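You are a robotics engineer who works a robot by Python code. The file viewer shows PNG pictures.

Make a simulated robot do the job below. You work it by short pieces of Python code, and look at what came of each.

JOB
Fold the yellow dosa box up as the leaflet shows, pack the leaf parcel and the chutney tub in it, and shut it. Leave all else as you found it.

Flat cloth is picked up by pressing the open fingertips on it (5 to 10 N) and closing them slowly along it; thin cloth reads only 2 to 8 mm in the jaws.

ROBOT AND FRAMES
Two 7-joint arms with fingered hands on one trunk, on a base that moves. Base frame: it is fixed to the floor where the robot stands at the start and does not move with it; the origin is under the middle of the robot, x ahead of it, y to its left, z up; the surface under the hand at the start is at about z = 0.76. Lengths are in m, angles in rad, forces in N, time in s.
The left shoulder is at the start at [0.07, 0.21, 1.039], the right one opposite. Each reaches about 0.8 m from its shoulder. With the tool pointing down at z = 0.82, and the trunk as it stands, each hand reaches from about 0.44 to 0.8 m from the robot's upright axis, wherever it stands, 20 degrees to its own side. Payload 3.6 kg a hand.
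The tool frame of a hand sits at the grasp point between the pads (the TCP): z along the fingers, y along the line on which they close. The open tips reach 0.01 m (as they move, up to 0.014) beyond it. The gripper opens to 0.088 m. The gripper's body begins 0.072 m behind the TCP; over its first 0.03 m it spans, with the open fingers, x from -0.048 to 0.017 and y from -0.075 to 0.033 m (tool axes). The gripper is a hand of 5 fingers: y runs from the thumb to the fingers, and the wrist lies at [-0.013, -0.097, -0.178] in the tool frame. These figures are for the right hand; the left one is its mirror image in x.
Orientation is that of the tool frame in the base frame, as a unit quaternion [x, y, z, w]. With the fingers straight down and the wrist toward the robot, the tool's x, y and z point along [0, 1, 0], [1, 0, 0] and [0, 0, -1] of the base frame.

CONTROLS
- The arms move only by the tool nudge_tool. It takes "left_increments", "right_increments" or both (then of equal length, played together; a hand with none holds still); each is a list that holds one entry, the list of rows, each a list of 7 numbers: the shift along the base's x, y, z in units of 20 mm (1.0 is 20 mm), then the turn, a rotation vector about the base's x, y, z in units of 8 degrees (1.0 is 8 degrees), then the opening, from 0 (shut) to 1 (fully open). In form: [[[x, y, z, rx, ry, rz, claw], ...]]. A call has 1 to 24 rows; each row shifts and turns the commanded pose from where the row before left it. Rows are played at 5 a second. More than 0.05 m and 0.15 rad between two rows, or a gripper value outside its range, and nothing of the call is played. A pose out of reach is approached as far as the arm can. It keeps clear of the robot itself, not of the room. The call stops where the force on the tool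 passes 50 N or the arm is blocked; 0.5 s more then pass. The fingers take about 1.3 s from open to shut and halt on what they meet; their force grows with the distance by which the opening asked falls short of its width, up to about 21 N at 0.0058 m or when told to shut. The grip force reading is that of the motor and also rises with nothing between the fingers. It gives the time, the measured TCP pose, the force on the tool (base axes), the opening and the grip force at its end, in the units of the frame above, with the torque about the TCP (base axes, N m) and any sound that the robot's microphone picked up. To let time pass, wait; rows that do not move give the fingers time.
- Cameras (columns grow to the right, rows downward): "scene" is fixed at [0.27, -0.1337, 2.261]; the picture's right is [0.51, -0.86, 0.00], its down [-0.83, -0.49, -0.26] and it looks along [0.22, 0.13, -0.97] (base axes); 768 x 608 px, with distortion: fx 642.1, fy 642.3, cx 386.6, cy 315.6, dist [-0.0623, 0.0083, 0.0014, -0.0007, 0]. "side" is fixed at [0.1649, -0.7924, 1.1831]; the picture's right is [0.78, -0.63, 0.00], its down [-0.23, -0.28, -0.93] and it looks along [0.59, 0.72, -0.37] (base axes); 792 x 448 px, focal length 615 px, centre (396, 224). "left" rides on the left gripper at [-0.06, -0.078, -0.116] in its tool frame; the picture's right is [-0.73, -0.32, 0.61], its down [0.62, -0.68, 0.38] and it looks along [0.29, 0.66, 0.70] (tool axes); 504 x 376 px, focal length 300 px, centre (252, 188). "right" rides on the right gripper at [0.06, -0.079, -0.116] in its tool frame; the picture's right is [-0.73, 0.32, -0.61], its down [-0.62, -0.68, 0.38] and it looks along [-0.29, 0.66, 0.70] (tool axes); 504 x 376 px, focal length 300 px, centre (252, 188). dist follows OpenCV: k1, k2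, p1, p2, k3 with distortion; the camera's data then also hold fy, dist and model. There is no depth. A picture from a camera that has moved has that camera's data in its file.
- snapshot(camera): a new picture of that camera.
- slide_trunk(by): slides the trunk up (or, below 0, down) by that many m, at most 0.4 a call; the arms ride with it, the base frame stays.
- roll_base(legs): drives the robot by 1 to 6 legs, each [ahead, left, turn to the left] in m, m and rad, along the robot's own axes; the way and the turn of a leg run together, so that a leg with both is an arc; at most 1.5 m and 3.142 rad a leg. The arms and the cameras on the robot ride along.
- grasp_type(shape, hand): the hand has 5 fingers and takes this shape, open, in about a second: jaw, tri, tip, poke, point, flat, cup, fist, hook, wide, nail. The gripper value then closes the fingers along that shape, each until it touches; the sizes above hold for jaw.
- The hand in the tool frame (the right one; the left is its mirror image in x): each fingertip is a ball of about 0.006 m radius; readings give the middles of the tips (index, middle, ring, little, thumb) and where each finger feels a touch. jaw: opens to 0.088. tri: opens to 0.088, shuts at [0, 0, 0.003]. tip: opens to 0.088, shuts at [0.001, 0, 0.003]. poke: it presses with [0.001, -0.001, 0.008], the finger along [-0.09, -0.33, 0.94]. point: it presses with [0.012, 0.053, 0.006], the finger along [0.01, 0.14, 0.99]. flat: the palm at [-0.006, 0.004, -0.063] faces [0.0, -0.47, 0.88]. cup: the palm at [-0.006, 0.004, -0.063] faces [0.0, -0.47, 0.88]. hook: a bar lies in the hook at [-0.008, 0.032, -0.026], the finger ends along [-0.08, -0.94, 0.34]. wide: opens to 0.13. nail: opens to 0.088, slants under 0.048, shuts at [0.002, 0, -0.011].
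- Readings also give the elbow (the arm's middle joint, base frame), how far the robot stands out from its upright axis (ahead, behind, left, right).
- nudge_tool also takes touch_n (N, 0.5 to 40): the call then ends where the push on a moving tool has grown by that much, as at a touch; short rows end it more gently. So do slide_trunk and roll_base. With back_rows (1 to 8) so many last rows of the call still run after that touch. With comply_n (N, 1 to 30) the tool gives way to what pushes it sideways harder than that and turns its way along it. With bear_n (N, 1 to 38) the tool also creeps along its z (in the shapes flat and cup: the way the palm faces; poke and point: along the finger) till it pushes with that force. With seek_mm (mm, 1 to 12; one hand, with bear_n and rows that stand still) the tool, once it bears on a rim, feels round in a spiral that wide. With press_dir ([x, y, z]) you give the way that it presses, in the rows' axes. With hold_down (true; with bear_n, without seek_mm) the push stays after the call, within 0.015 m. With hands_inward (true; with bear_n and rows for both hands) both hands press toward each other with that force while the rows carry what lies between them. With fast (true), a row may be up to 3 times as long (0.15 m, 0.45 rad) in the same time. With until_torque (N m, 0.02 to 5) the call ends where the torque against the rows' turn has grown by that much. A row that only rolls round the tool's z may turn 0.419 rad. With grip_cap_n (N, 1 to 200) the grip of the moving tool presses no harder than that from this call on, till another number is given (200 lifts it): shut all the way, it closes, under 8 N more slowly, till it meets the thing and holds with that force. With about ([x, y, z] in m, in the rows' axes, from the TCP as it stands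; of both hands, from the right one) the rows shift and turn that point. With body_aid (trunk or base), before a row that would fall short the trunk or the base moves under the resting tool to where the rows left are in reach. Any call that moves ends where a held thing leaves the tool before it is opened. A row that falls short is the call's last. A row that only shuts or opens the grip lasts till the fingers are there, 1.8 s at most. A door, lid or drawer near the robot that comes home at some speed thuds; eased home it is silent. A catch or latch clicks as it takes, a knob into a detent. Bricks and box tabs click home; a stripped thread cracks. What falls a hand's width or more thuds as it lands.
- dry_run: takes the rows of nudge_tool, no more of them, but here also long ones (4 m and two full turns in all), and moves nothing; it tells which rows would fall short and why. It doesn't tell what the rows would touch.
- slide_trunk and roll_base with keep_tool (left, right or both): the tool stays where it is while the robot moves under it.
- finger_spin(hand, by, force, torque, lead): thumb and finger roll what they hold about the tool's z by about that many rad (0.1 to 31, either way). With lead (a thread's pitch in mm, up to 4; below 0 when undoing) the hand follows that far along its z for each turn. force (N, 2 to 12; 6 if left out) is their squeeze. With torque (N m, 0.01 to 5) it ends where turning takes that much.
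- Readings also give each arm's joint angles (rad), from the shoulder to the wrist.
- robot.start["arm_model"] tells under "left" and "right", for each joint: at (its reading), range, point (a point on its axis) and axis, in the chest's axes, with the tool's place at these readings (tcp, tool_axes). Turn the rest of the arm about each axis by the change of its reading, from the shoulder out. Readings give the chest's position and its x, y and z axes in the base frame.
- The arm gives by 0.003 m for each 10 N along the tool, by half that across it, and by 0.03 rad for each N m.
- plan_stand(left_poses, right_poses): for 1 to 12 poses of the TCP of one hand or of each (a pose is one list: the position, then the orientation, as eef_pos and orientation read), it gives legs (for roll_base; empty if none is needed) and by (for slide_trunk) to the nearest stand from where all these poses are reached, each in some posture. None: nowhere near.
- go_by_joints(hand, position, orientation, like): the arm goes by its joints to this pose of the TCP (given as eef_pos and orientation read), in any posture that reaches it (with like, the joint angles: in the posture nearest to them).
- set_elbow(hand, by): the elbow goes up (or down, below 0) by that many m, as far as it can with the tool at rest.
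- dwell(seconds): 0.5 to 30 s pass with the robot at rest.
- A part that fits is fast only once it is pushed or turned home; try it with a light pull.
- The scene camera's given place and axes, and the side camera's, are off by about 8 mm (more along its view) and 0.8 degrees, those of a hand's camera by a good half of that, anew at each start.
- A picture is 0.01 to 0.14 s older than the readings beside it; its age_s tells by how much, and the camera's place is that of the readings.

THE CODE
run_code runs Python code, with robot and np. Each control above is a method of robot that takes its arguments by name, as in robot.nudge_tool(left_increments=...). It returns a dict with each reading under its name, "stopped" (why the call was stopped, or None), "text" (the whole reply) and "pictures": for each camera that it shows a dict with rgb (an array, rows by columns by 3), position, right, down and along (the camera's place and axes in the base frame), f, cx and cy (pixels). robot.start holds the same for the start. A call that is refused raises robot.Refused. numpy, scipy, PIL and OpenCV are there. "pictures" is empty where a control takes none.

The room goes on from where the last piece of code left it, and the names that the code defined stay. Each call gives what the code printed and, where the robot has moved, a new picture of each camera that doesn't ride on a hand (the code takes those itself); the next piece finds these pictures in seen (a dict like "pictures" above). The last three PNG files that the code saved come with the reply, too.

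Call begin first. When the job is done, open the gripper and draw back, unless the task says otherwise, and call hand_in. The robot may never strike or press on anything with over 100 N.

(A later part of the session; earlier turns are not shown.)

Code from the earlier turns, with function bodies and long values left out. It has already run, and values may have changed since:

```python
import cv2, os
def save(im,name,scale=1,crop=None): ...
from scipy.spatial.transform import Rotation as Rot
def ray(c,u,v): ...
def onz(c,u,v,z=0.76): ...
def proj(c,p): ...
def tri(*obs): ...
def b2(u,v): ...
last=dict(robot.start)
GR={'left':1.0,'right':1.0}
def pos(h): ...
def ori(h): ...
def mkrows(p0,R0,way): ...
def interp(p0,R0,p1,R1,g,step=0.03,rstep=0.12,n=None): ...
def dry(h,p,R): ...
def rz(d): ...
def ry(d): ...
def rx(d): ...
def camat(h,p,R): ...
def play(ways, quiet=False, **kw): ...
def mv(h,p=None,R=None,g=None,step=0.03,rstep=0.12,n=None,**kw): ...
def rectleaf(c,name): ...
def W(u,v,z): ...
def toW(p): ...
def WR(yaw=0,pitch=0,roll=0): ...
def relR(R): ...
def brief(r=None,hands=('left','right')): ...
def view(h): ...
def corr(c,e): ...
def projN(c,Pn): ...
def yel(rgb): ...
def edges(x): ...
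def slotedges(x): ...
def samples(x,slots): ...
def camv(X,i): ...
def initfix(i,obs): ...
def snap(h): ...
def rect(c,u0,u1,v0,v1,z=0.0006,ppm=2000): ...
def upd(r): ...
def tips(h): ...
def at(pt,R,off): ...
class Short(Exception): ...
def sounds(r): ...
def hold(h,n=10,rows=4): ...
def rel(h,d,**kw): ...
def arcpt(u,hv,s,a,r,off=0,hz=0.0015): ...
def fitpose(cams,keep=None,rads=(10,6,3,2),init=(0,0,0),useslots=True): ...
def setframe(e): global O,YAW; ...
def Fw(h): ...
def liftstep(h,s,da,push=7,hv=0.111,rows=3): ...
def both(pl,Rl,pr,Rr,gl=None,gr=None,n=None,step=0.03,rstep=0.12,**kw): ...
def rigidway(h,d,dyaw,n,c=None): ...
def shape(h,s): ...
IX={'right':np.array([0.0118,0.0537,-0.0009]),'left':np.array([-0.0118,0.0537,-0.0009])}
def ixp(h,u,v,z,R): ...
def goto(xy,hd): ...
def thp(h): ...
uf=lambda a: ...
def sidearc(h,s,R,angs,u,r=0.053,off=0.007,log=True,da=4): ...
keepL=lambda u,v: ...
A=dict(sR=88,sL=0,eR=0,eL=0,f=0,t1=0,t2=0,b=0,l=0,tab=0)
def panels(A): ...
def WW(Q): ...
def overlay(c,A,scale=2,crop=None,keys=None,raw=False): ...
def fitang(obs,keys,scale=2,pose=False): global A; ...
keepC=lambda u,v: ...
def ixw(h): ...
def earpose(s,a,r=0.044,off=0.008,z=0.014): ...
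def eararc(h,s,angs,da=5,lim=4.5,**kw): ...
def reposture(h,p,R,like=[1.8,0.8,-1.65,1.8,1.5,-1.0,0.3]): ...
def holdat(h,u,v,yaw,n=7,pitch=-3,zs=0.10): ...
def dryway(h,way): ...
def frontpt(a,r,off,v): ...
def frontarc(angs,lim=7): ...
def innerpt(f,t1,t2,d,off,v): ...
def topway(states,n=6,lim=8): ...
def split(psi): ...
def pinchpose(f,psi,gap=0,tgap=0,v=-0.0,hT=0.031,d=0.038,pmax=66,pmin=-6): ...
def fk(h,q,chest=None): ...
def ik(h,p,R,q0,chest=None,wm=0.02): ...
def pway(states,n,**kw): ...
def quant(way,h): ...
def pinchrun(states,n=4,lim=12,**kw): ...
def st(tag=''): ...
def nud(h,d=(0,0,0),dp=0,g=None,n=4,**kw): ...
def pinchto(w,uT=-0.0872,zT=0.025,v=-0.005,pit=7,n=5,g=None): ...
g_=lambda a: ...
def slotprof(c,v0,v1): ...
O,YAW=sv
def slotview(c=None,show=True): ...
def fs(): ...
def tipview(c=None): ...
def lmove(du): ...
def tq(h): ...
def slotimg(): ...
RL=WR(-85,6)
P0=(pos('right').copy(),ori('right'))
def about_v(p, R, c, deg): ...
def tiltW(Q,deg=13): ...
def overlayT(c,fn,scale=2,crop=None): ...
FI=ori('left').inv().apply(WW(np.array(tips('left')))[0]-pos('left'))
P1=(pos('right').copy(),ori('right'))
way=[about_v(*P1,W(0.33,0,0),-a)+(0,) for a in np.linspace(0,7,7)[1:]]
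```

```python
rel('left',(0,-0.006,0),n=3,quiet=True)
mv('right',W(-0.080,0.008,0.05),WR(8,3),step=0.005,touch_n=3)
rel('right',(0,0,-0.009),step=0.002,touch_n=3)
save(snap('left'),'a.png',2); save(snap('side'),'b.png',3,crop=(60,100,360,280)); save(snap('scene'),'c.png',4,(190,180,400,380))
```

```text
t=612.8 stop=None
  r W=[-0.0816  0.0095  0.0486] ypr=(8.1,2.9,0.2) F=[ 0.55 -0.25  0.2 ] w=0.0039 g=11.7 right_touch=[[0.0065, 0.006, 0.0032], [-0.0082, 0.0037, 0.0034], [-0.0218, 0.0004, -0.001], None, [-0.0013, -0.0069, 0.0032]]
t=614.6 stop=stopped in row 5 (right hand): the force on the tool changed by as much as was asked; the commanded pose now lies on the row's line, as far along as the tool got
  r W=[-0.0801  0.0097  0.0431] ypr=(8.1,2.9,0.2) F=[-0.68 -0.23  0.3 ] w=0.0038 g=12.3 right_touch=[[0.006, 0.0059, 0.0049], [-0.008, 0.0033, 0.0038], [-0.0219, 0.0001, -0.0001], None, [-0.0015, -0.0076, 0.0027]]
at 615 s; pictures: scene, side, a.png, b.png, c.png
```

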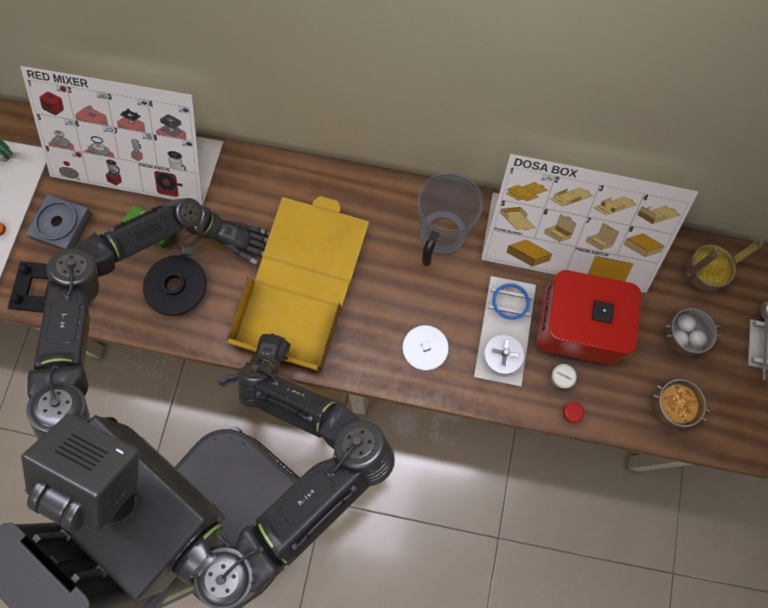

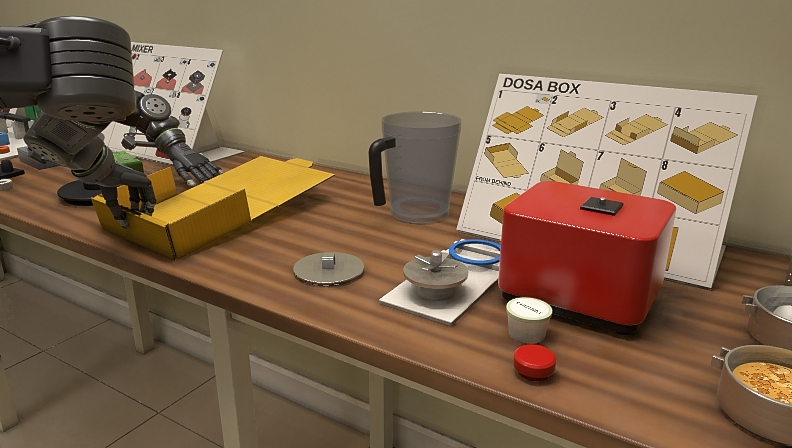

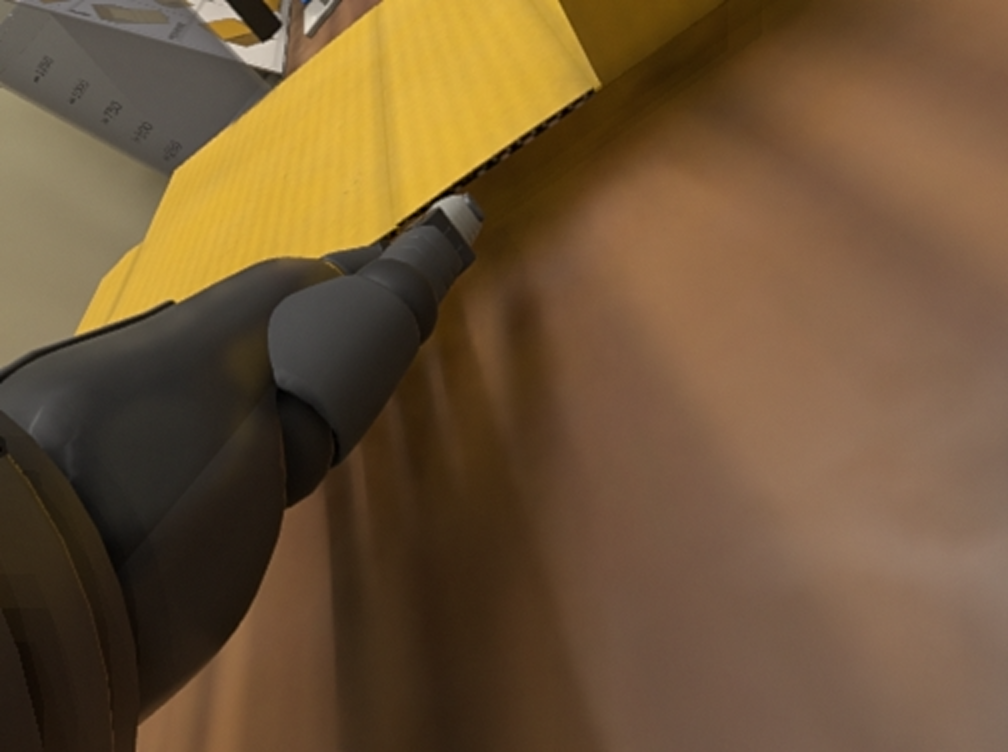

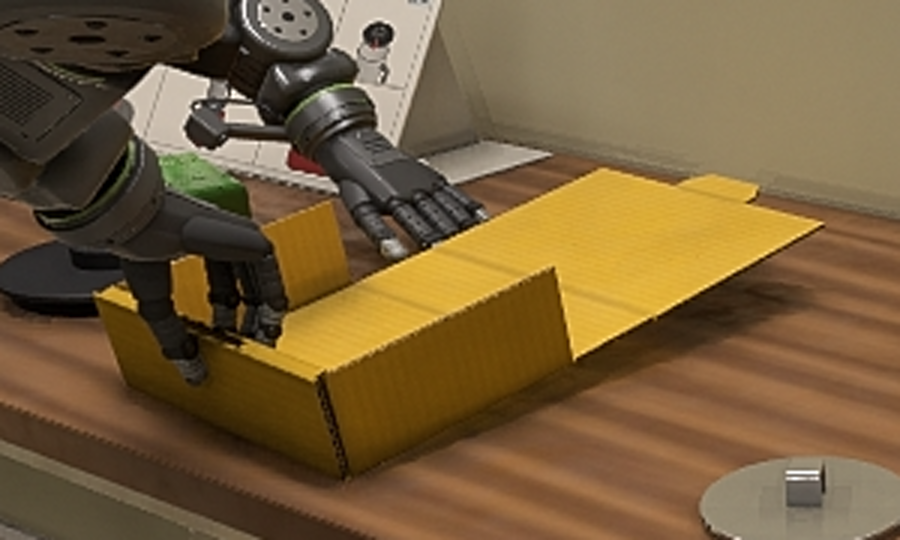

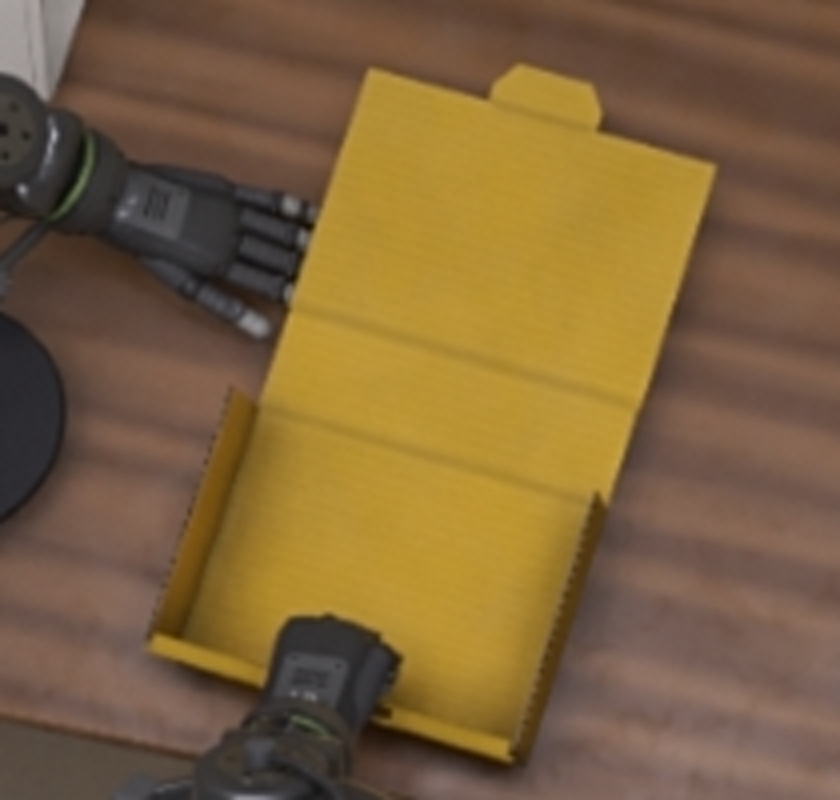

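```python
mv('right',g=0.2,n=3,quiet=True); mv('right',g=0.45,n=2,quiet=True,grip_cap_n=200)
rel('right',(0,0,0.075),step=0.02,quiet=True)
shape('right','point'); print(GR, IX)
RH=WR(10,-3)
mv('right',ixp('right',0.03,0.02,0.10,RH),RH)
save(snap('left'),'a.png',2); save(snap('right'),'b.png',2); save(snap('scene'),'c.png',4,(190,180,400,380))
```

```text
right point [[0.0127, 0.0561, -0.0029], [-0.0086, -0.0065, -0.0435], [-0.0214, -0.0087, -0.0486], [-0.0324, -0.0096, -0.0525], [0.0187, 0.0334, -0.0201]]
{'left': 1.0, 'right': 1.0} {'right': array([ 0.0118,  0.0537, -0.0009]), 'left': array([-0.0118,  0.0537, -0.0009])}
t=622.1 stop=None
  r W=[-0.02    0.0013  0.1022] ypr=(10.0,-2.7,0.2) F=[ 0.13 -1.07 -0.5 ] w=0.0002 g=0.2
at 622 s; pictures: scene, side, a.png, b.png, c.png
```

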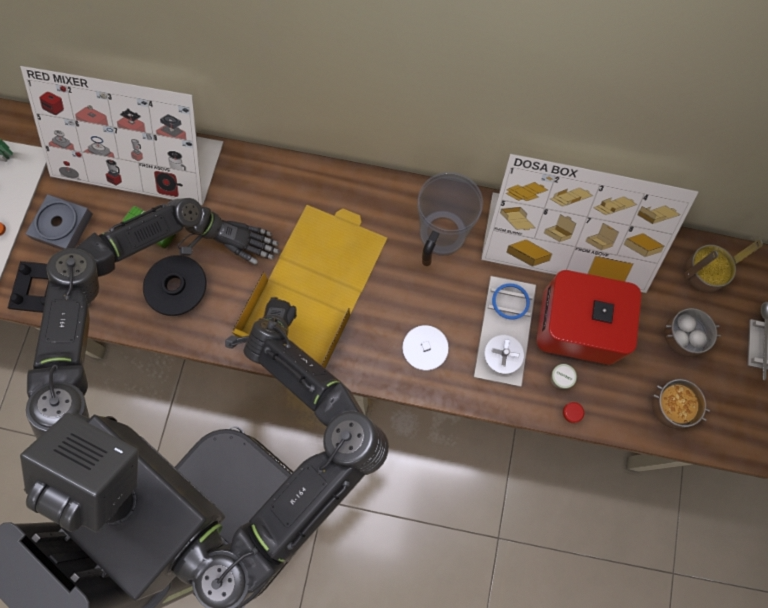

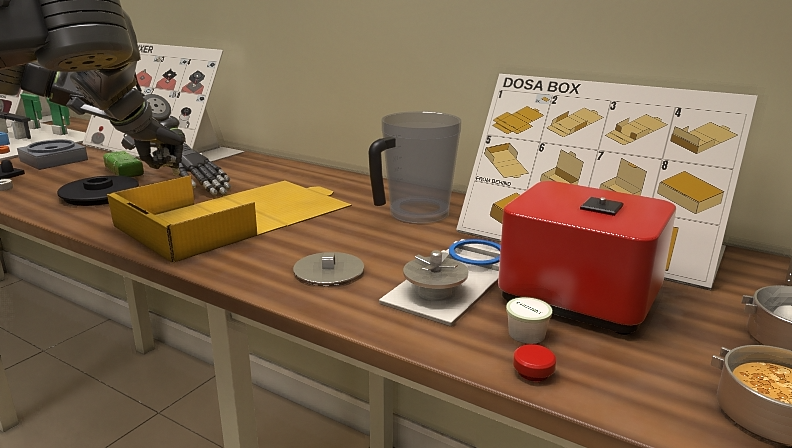

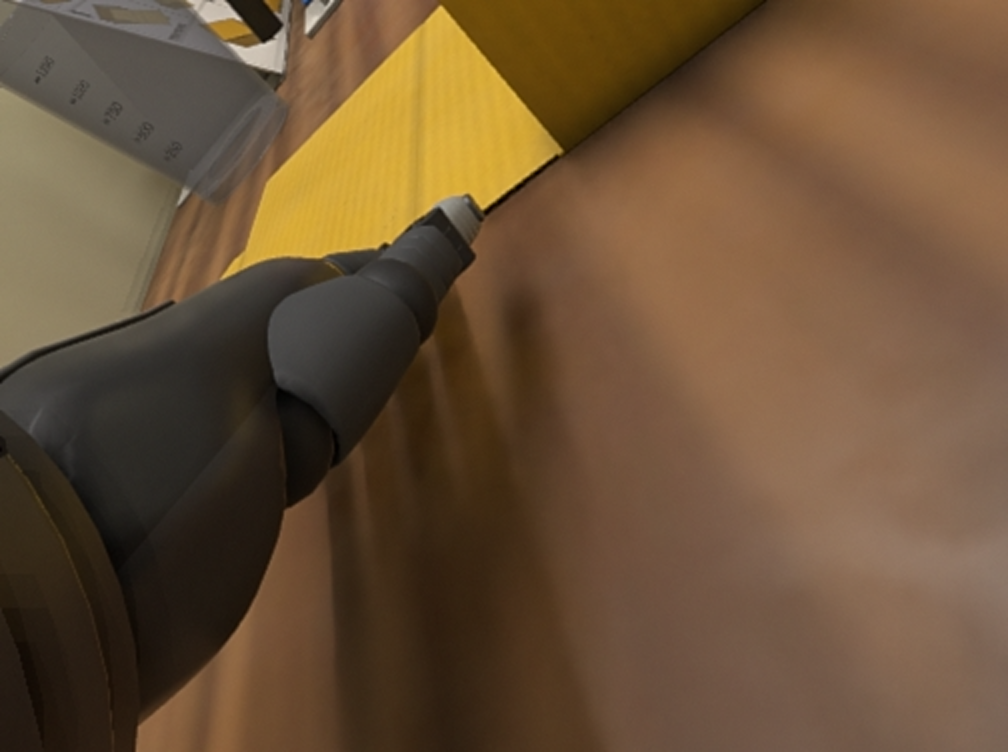

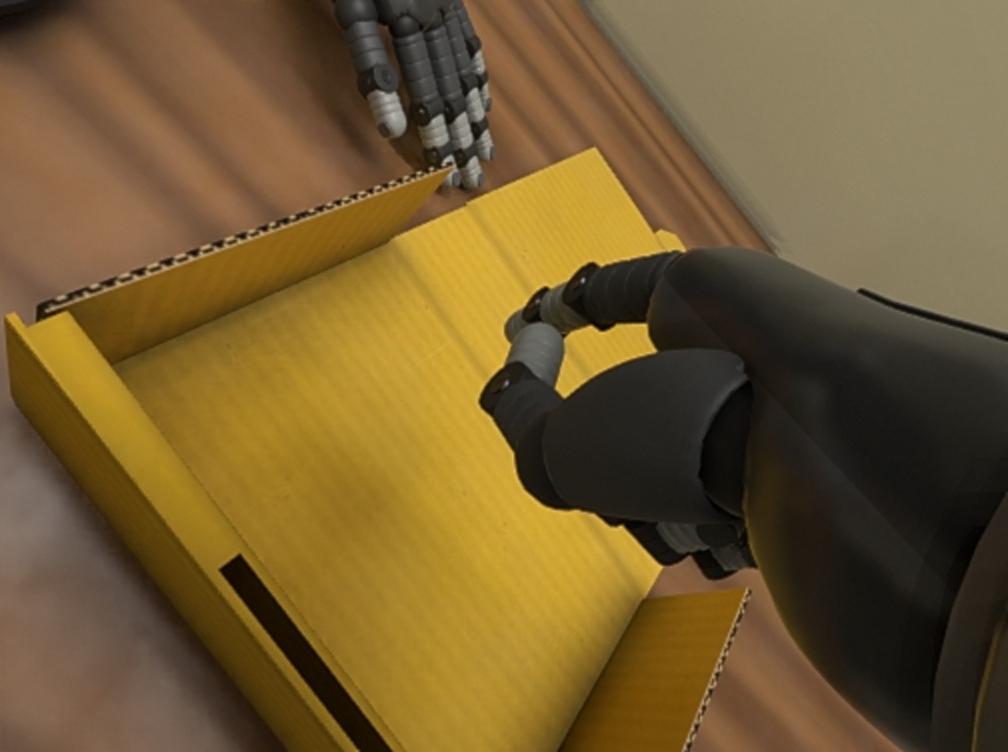

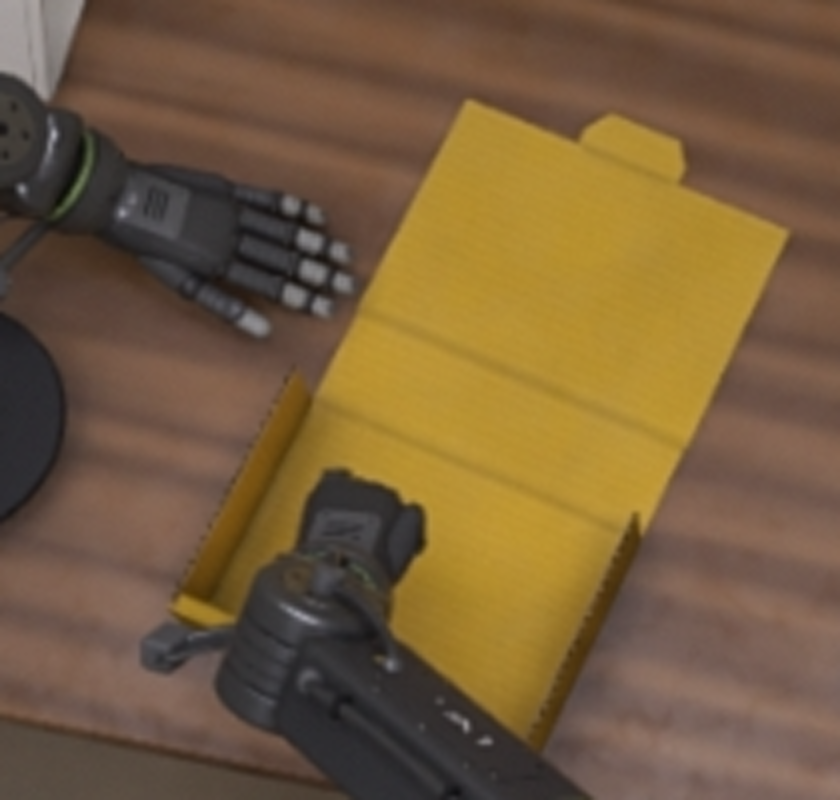

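```python
rel('left',(0,0.04,0.0),quiet=True); rel('left',(0,0,0.12),quiet=True)
rel('right',(-0.03,0,0.06),quiet=True)
shape('right','jaw')
cs=[snap('left'),snap('right'),snap('side'),snap('scene')]
e=fitpose(cs[2:],keep=lambda u,v:u>0.085,useslots=False,init=(0,-0.016,np.radians(-8)),rads=(12,8,4,2))
e=fitpose(cs,keep=lambda u,v:u>0.085,useslots=False,init=e,rads=(6,4,2)); setframe(e)
save(overlay(cs[1],A),'a.png'); save(overlay(cs[3],A,4,(190,180,400,380)),'b.png')
def q7(p,R): return [float(x) for x in np.r_[p,R.as_quat()]]
RL=WR(-88,8)
r=robot.plan_stand(left_poses=[q7(at(W(0.16,0.09,0.013),RL,FI),RL),q7(at(W(0.09,0.07,0.09),RL,FI),RL)],right_poses=[q7(W(0.035,0.111,0.04),WR(97,0)),q7(W(0.035,0.111,0.1),WR(97,0))])
print(r['text'][:600]); print(toW(np.r_[last['robot x, y, heading'][:2],0]),np.degrees(last['robot x, y, heading'][2])-YAW)
```

```text
right jaw [[0.0042, 0.0496, 0.0018], [-0.0094, 0.0468, 0.0046], [-0.0217, 0.0422, 0.0016], [-0.0361, 0.0392, -0.0108], [0.0004, -0.0464, 0.0019]]
fit [ 0.0069 -0.0168] -8.545450562776033 [32, 35] med 0.05
fit [ 0.0068 -0.0168] -8.488603973153113 [21, 17, 31, 35] med 0.12
frame [0.53   0.2447 0.76  ] 6.229035102474402
legs: [[0.15, 0.075, 0.0]]
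by: 0.0
[-0.522  0.051 -0.76 ] -16.141204958237644
at 627 s; pictures: scene, side, a.png, b.png
```

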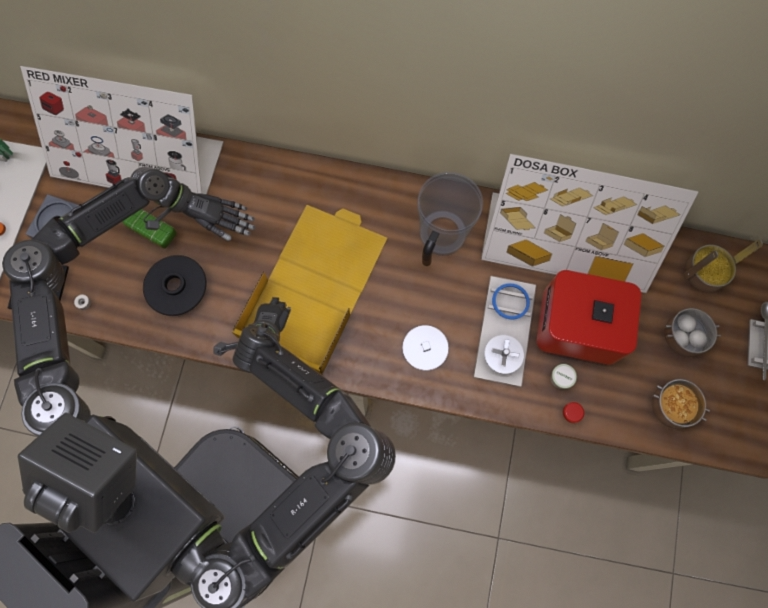

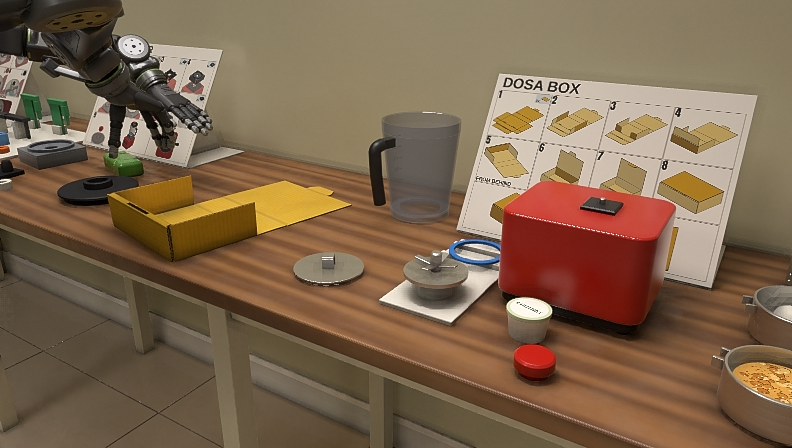

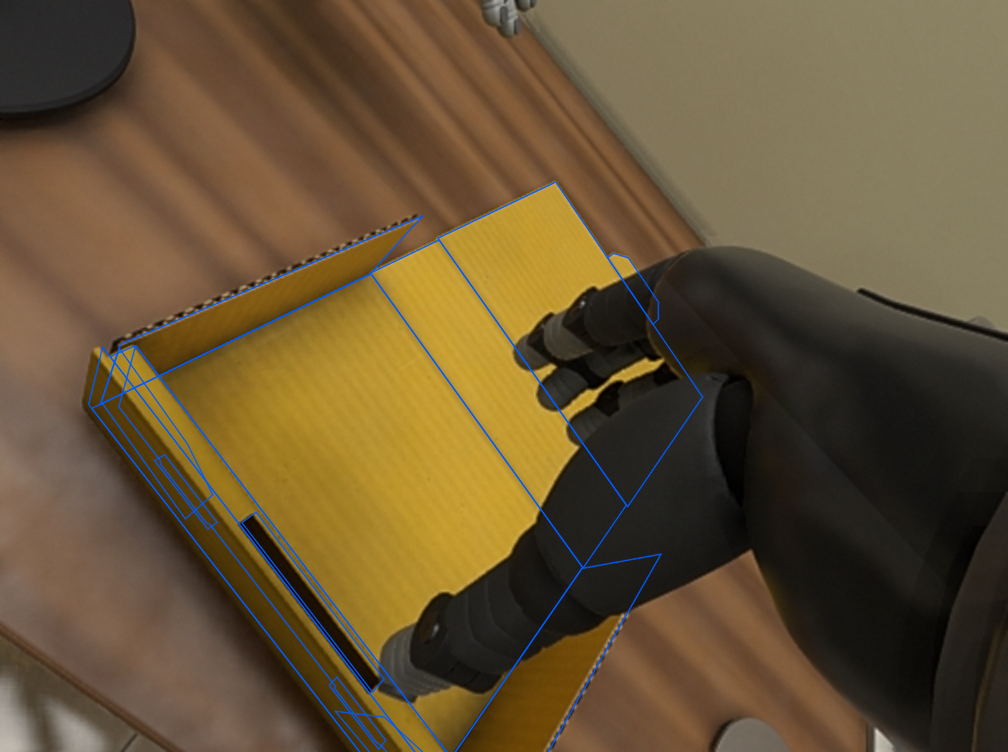

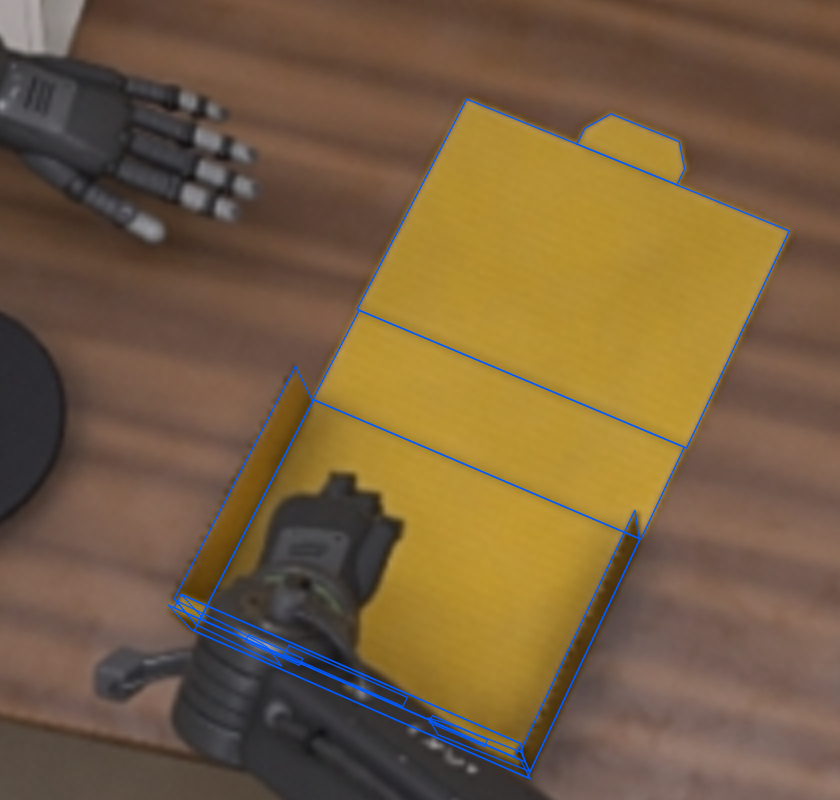

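```python
def standtest(bu,bv,hd,poses,dz=0):
    x,y,h=last['robot x, y, heading']; b=W(bu,bv,0); Q=Rot.from_euler('z',h-np.radians(YAW+hd)); out=[]
    q0={'left':np.array([1.6,0.8,-1.65,1.6,1.8,-1.0,-0.3]),'right':np.array([1.8,0.8,-1.65,1.8,1.5,-1.0,0.3])}
    for hh,p,R in poses:
        p2=Q.apply(p-[b[0],b[1],0])+[x,y,-dz]; q,e,m=ik(hh,p2,Q*R,q0[hh]); q0[hh]=q; out.append('%s e%.3f m%.2f q4 %.2f|'%(hh[0],e,m,q[3]))
    print(bu,bv,hd,dz,' '.join(out))
poses=[('left',at(W(0.16,0.09,0.013),RL,FI),RL),('left',at(W(0.09,0.07,0.09),RL,FI),RL),('right',W(0.035,0.111,0.04),WR(97,0)),('right',W(0.035,0.111,0.11),WR(97,0))]
for b in [(-0.42,0.1,-16),(-0.42,0.15,-16),(-0.42,0.1,-8),(-0.40,0.12,-8),(-0.38,0.12,-5),(-0.40,0.16,-12)]:
    standtest(*b,poses)
print([l for l in last['text'].split('\n') if 'stands out' in l], last['robot x, y, heading'])
print(toW(np.array([0.48,0.06,0.76])))
```

```text
-0.42 0.1 -16 0 l e0.000 m0.51 q4 1.28| l e0.000 m0.58 q4 1.78| r e0.000 m0.45 q4 1.33| r e0.000 m0.42 q4 1.42|
-0.42 0.15 -16 0 l e0.000 m0.55 q4 1.26| l e0.000 m0.60 q4 1.76| r e0.000 m0.43 q4 1.40| r e0.000 m0.40 q4 1.48|
-0.42 0.1 -8 0 l e0.000 m0.45 q4 1.10| l e0.000 m0.54 q4 1.65| r e0.000 m0.49 q4 1.50| r e0.000 m0.46 q4 1.58|
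-0.4 0.12 -8 0 l e0.000 m0.51 q4 1.23| l e0.000 m0.58 q4 1.73| r e0.000 m0.51 q4 1.62| r e0.000 m0.47 q4 1.70|
-0.38 0.12 -5 0 l e0.000 m0.53 q4 1.28| l e0.000 m0.59 q4 1.77| r e0.000 m0.54 q4 1.76| r e0.000 m0.50 q4 1.85|
-0.4 0.16 -12 0 l e0.000 m0.57 q4 1.29| l e0.000 m0.61 q4 1.77| r e0.000 m0.47 q4 1.59| r e0.000 m0.44 q4 1.67|
['stands out: [0.641, 0.267, 0.546, 0.316]'] [0.0055, 0.2387, -0.173]
[-0.0697 -0.1782  0.    ]
at 627 s; pictures: none, as the robot has not moved
```

```python
rel('left',(-0.12,0.0,0.02),quiet=True)
mv('right',W(-0.10,0.0,0.17),WR(30,0),g=0.45,quiet=True)
goto(W(-0.42,0.12,0)[:2],YAW-14)
brief()
RL=WR(-88,8)
mv('left',at(W(0.155,0.15,0.12),RL,FI),RL,quiet=True)
mv('right',W(0.035,0.115,0.11),WR(97,0))
mv('left',at(W(0.155,0.145,0.02),RL,FI),RL,step=0.015,touch_n=3); print(tips('left'))
cs=[snap('left'),snap('right'),snap('side'),snap('scene')]
save(overlay(cs[0],A),'a.png'); save(overlay(cs[1],A),'b.png')
```

```text
[0.0957, 0.3181, -0.137] None
t=631.5 stop=None
  l W=[0.0903 0.3334 0.1223] ypr=(-74.1,6.5,-0.1) F=[0.56 0.54 0.1 ] w=0.0000 g=0.2
  r W=[0.0011 0.0867 0.169 ] ypr=(32.2,-0.0,-0.3) F=[ 0.27 -0.33 -0.5 ] w=0.0397 g=0.0
t=635.8 stop=None
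  r W=[0.0361 0.1136 0.1112] ypr=(97.0,-0.0,-0.1) F=[ 0.5  -0.96 -0.3 ] w=0.0397 g=0.0
t=640.4 stop=None
  l W=[ 0.162   0.2223 -0.0119] ypr=(-87.8,8.4,-0.0) F=[ 0.76 -0.39  0.3 ] w=0.0000 g=0.1
[[0.1551 0.1444 0.0205]
 [0.1737 0.1398 0.0137]
 [0.1919 0.1438 0.0193]
 [0.2099 0.1661 0.0272]
 [0.1292 0.1803 0.0345]]
at 640 s; pictures: scene, side, a.png, b.png
```

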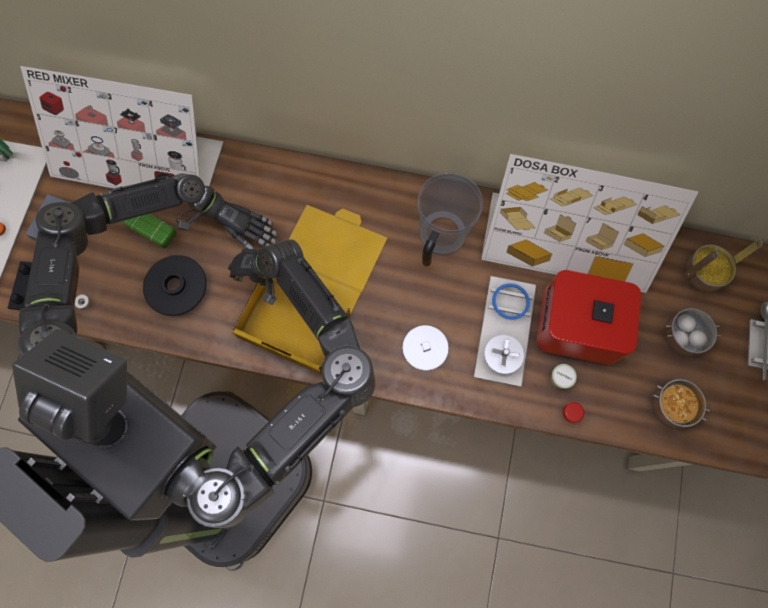

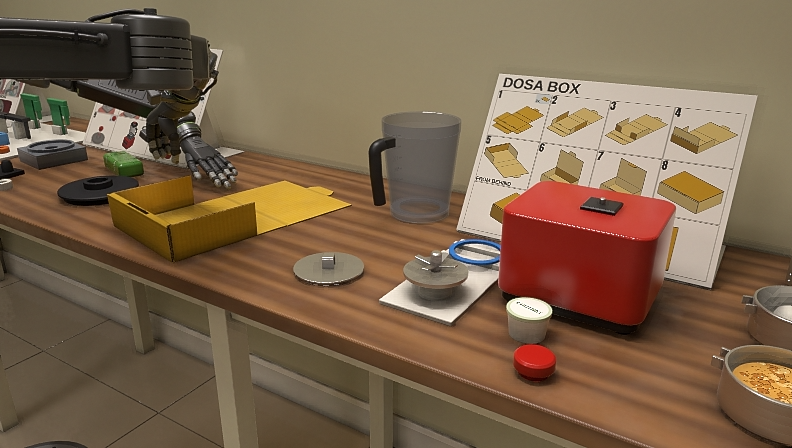

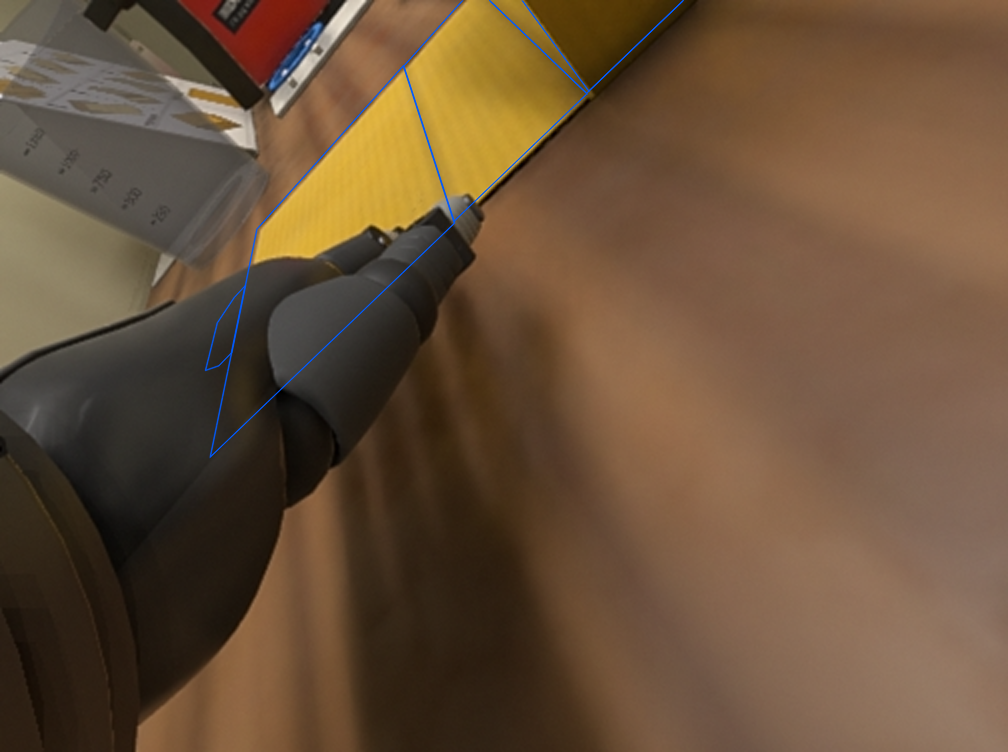

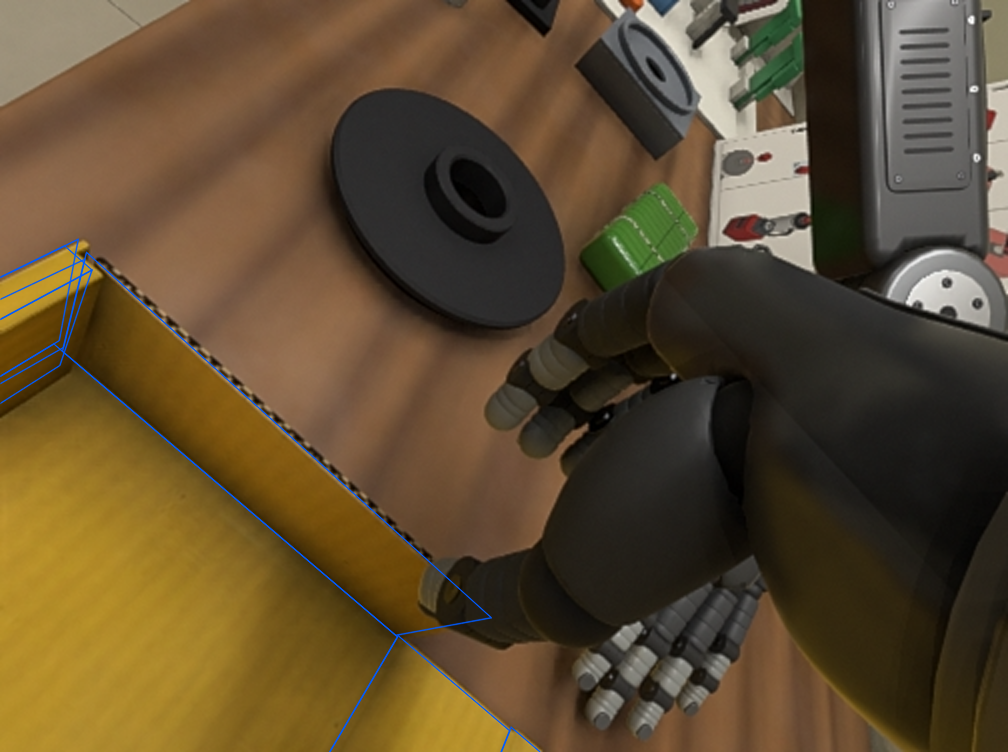

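```python
mv('right',W(0.038,0.116,0.04),WR(96,0),step=0.015,quiet=True,touch_n=4)
mv('right',g=0.0,n=1,grip_cap_n=200,quiet=True); mv('right',n=3)
P0=(pos('right').copy(),ori('right'))
def about_u(p,R,c,deg):
    Q=Rot.from_rotvec(rz(YAW).apply([np.radians(deg),0,0])); return (c+Q.apply(p-c),Q*R)
way=[about_u(*P0,W(0,-0.112,0),a)+(0,) for a in np.linspace(0,11,7)[1:]]
play({'right':way})
def rollW(Q,deg=11): return Rot.from_rotvec([np.radians(deg),0,0]).apply(np.array(Q)-[0,-0.112,0])+[0,-0.112,0]
save(overlayT(snap('scene'),rollW,4,(190,180,400,380)),'a.png'); save(overlayT(snap('side'),rollW,3,(60,100,360,280)),'b.png'); save(overlayT(snap('left'),rollW),'c.png')
```

```text
t=646.8 stop=None
  r W=[0.0376 0.1157 0.0398] ypr=(96.1,0.0,0.3) Fm=[-0.09 -0.06 -0.01] w=0.0000 g=20.8 right_touch=[[0.0069, -0.0007, 0.0042], [-0.0083, -0.002, 0.0017], [-0.0219, -0.004, 0.0009], None, [0.0008, -0.0041, 0.0018]]
t=648.7 stop=None
  r W=[0.0385 0.1047 0.082 ] ypr=(96.1,11.1,-1.2) F=[-0.86  0.4  -0.9 ] w=0.0000 g=21.6 right_touch=[[0.0061, -0.0001, 0.0042], [-0.0075, -0.0018, 0.0023], [-0.0222, -0.0047, 0.0003], None, [-0.0001, -0.004, 0.002]]
at 649 s; pictures: scene, side, a.png, b.png, c.png
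```

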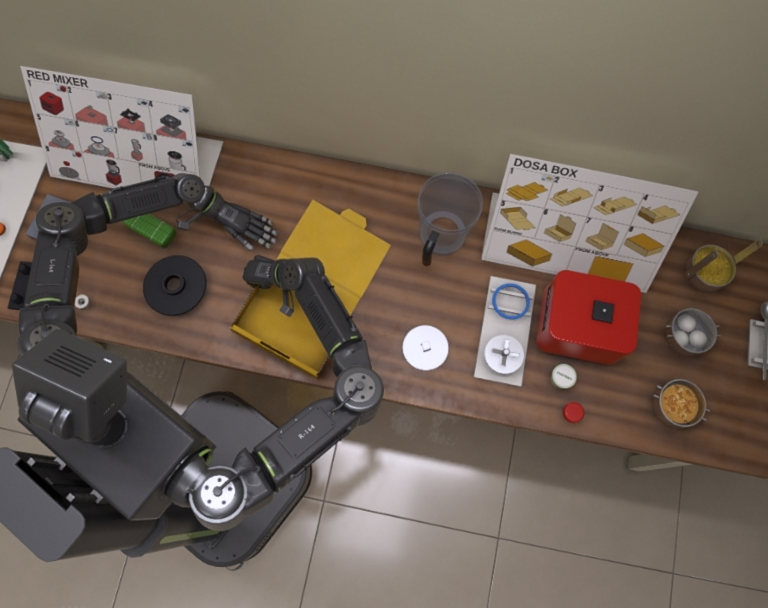

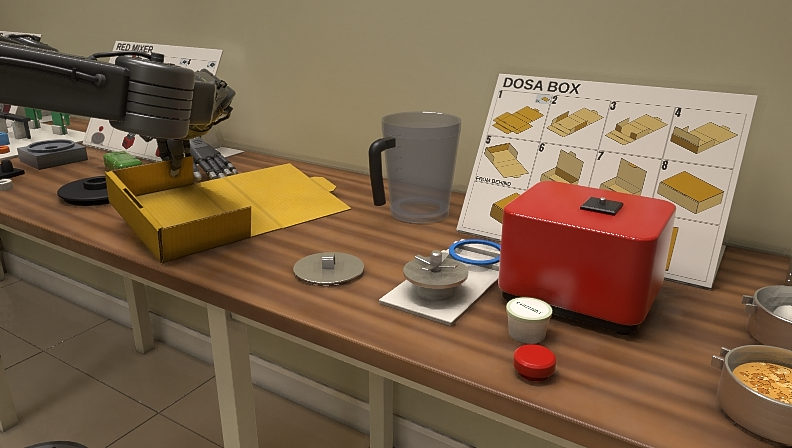

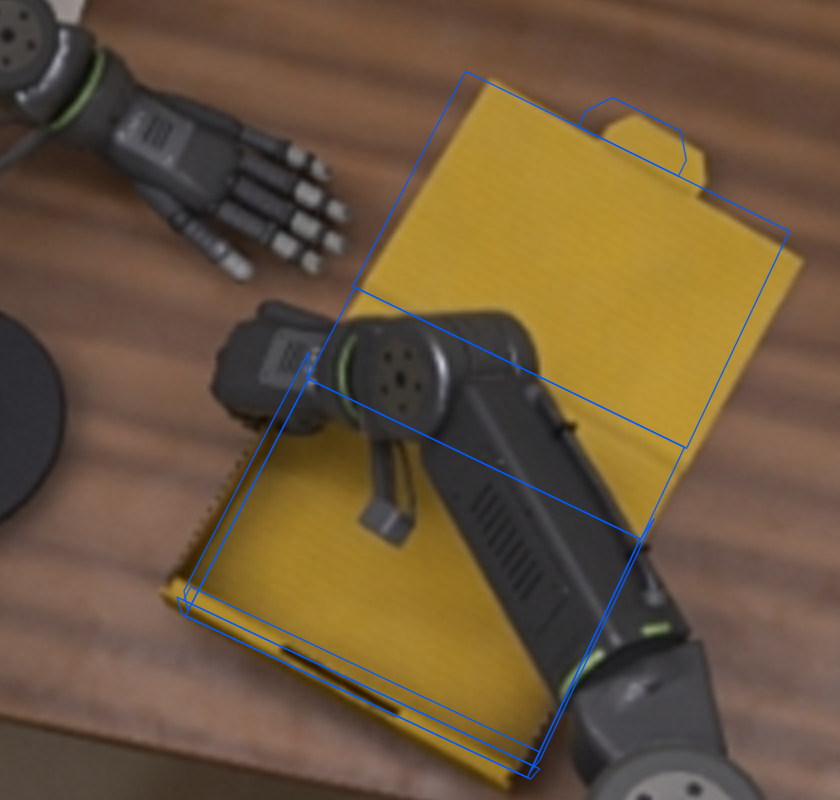

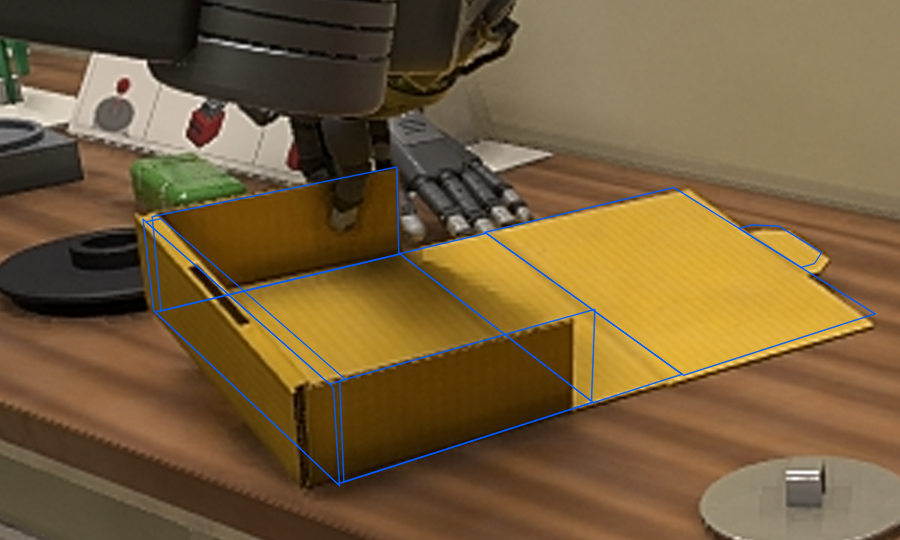

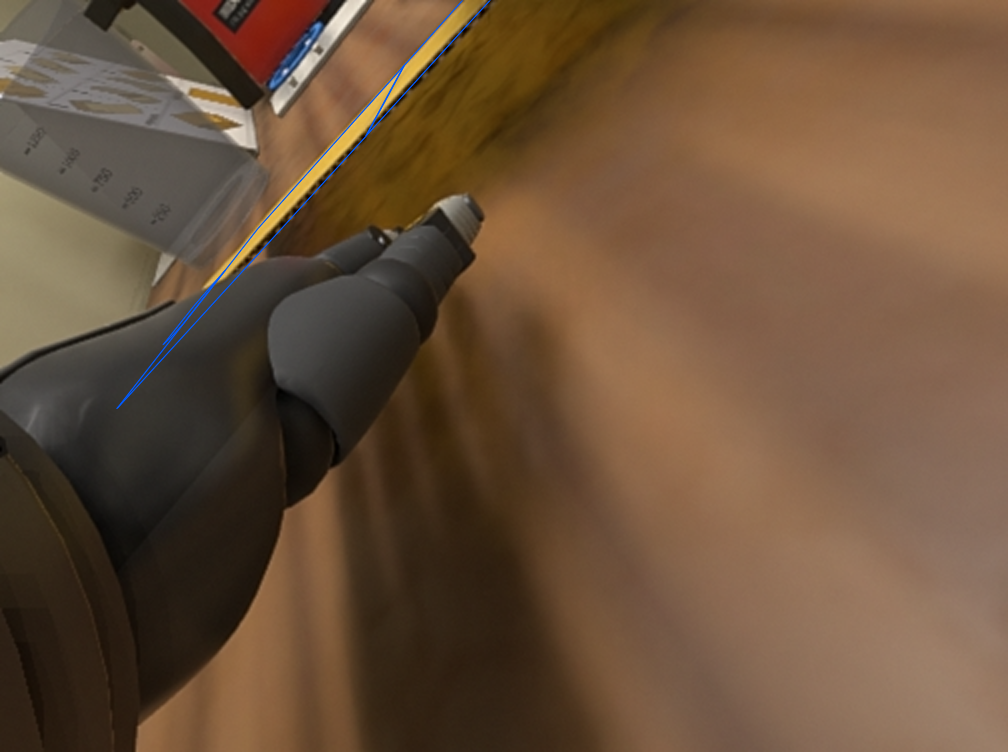

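```python
mv('right',R=rz(4)*ori('right'),n=4,quiet=True)
FI=ori('left').inv().apply(WW(np.array(tips('left')))[0]-pos('left'))
mv('left',at(W(0.152,0.087,0.017),RL,FI),RL,step=0.006,touch_n=2.5); print(tips('left'))
mv('right',P0[0]+[0,0,0.001],rz(4)*P0[1],step=0.005)
mv('right',n=4,bear_n=6,press_dir=[0,0,-1],hold_down=True)
brief()
save(snap('scene'),'a.png',4,(190,180,400,380)); save(snap('side'),'b.png',3,(60,100,360,280)); save(snap('left'),'c.png',2)
```

```text
t=653.5 stop=None
  l W=[ 0.1582  0.1682 -0.0166] ypr=(-88.3,8.2,0.4) F=[-0.18  0.22  0.  ] w=0.0000 g=0.1
[[0.1505 0.0903 0.0154]
 [0.1697 0.0852 0.0089]
 [0.1873 0.0894 0.0145]
 [0.2054 0.1115 0.0226]
 [0.1248 0.1263 0.0294]]
t=655.9 stop=None
  r W=[0.0393 0.1149 0.0422] ypr=(99.9,-0.1,0.4) F=[-0.79 -2.63  6.1 ] w=0.0000 g=21.0 right_touch=[[0.0062, 0.002, 0.0042], [-0.0085, -0.0032, 0.0012], [-0.0222, -0.0054, -0.0009], None, [0.0, -0.0046, 0.0013]]
t=657.3 stop=None
  r W=[0.0381 0.1148 0.0417] ypr=(99.9,-0.1,0.4) Fm=[-0.16 -2.71  5.42] w=0.0000 g=21.7 right_touch=[[0.006, 0.0004, 0.0039], [-0.009, -0.004, 0.0005], [-0.0204, -0.0066, -0.0009], None, [0.0001, -0.0041, 0.0017]]
t=657.3 stop=None
  l W=[ 0.1578  0.1674 -0.0175] ypr=(-88.3,8.1,0.5) Fm=[ 0.21  1.71 -3.05] w=0.0001 g=0.0 left_touch=[[-0.012, 0.0707, -0.0382], None, None, None, None]
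  r W=[0.0381 0.1148 0.0417] ypr=(99.9,-0.1,0.4) Fm=[-0.16 -2.71  5.42] w=0.0000 g=21.7 right_touch=[[0.006, 0.0004, 0.0039], [-0.009, -0.004, 0.0005], [-0.0204, -0.0066, -0.0009], None, [0.0001, -0.0041, 0.0017]]
at 657 s; pictures: scene, side, a.png, b.png, c.png
```

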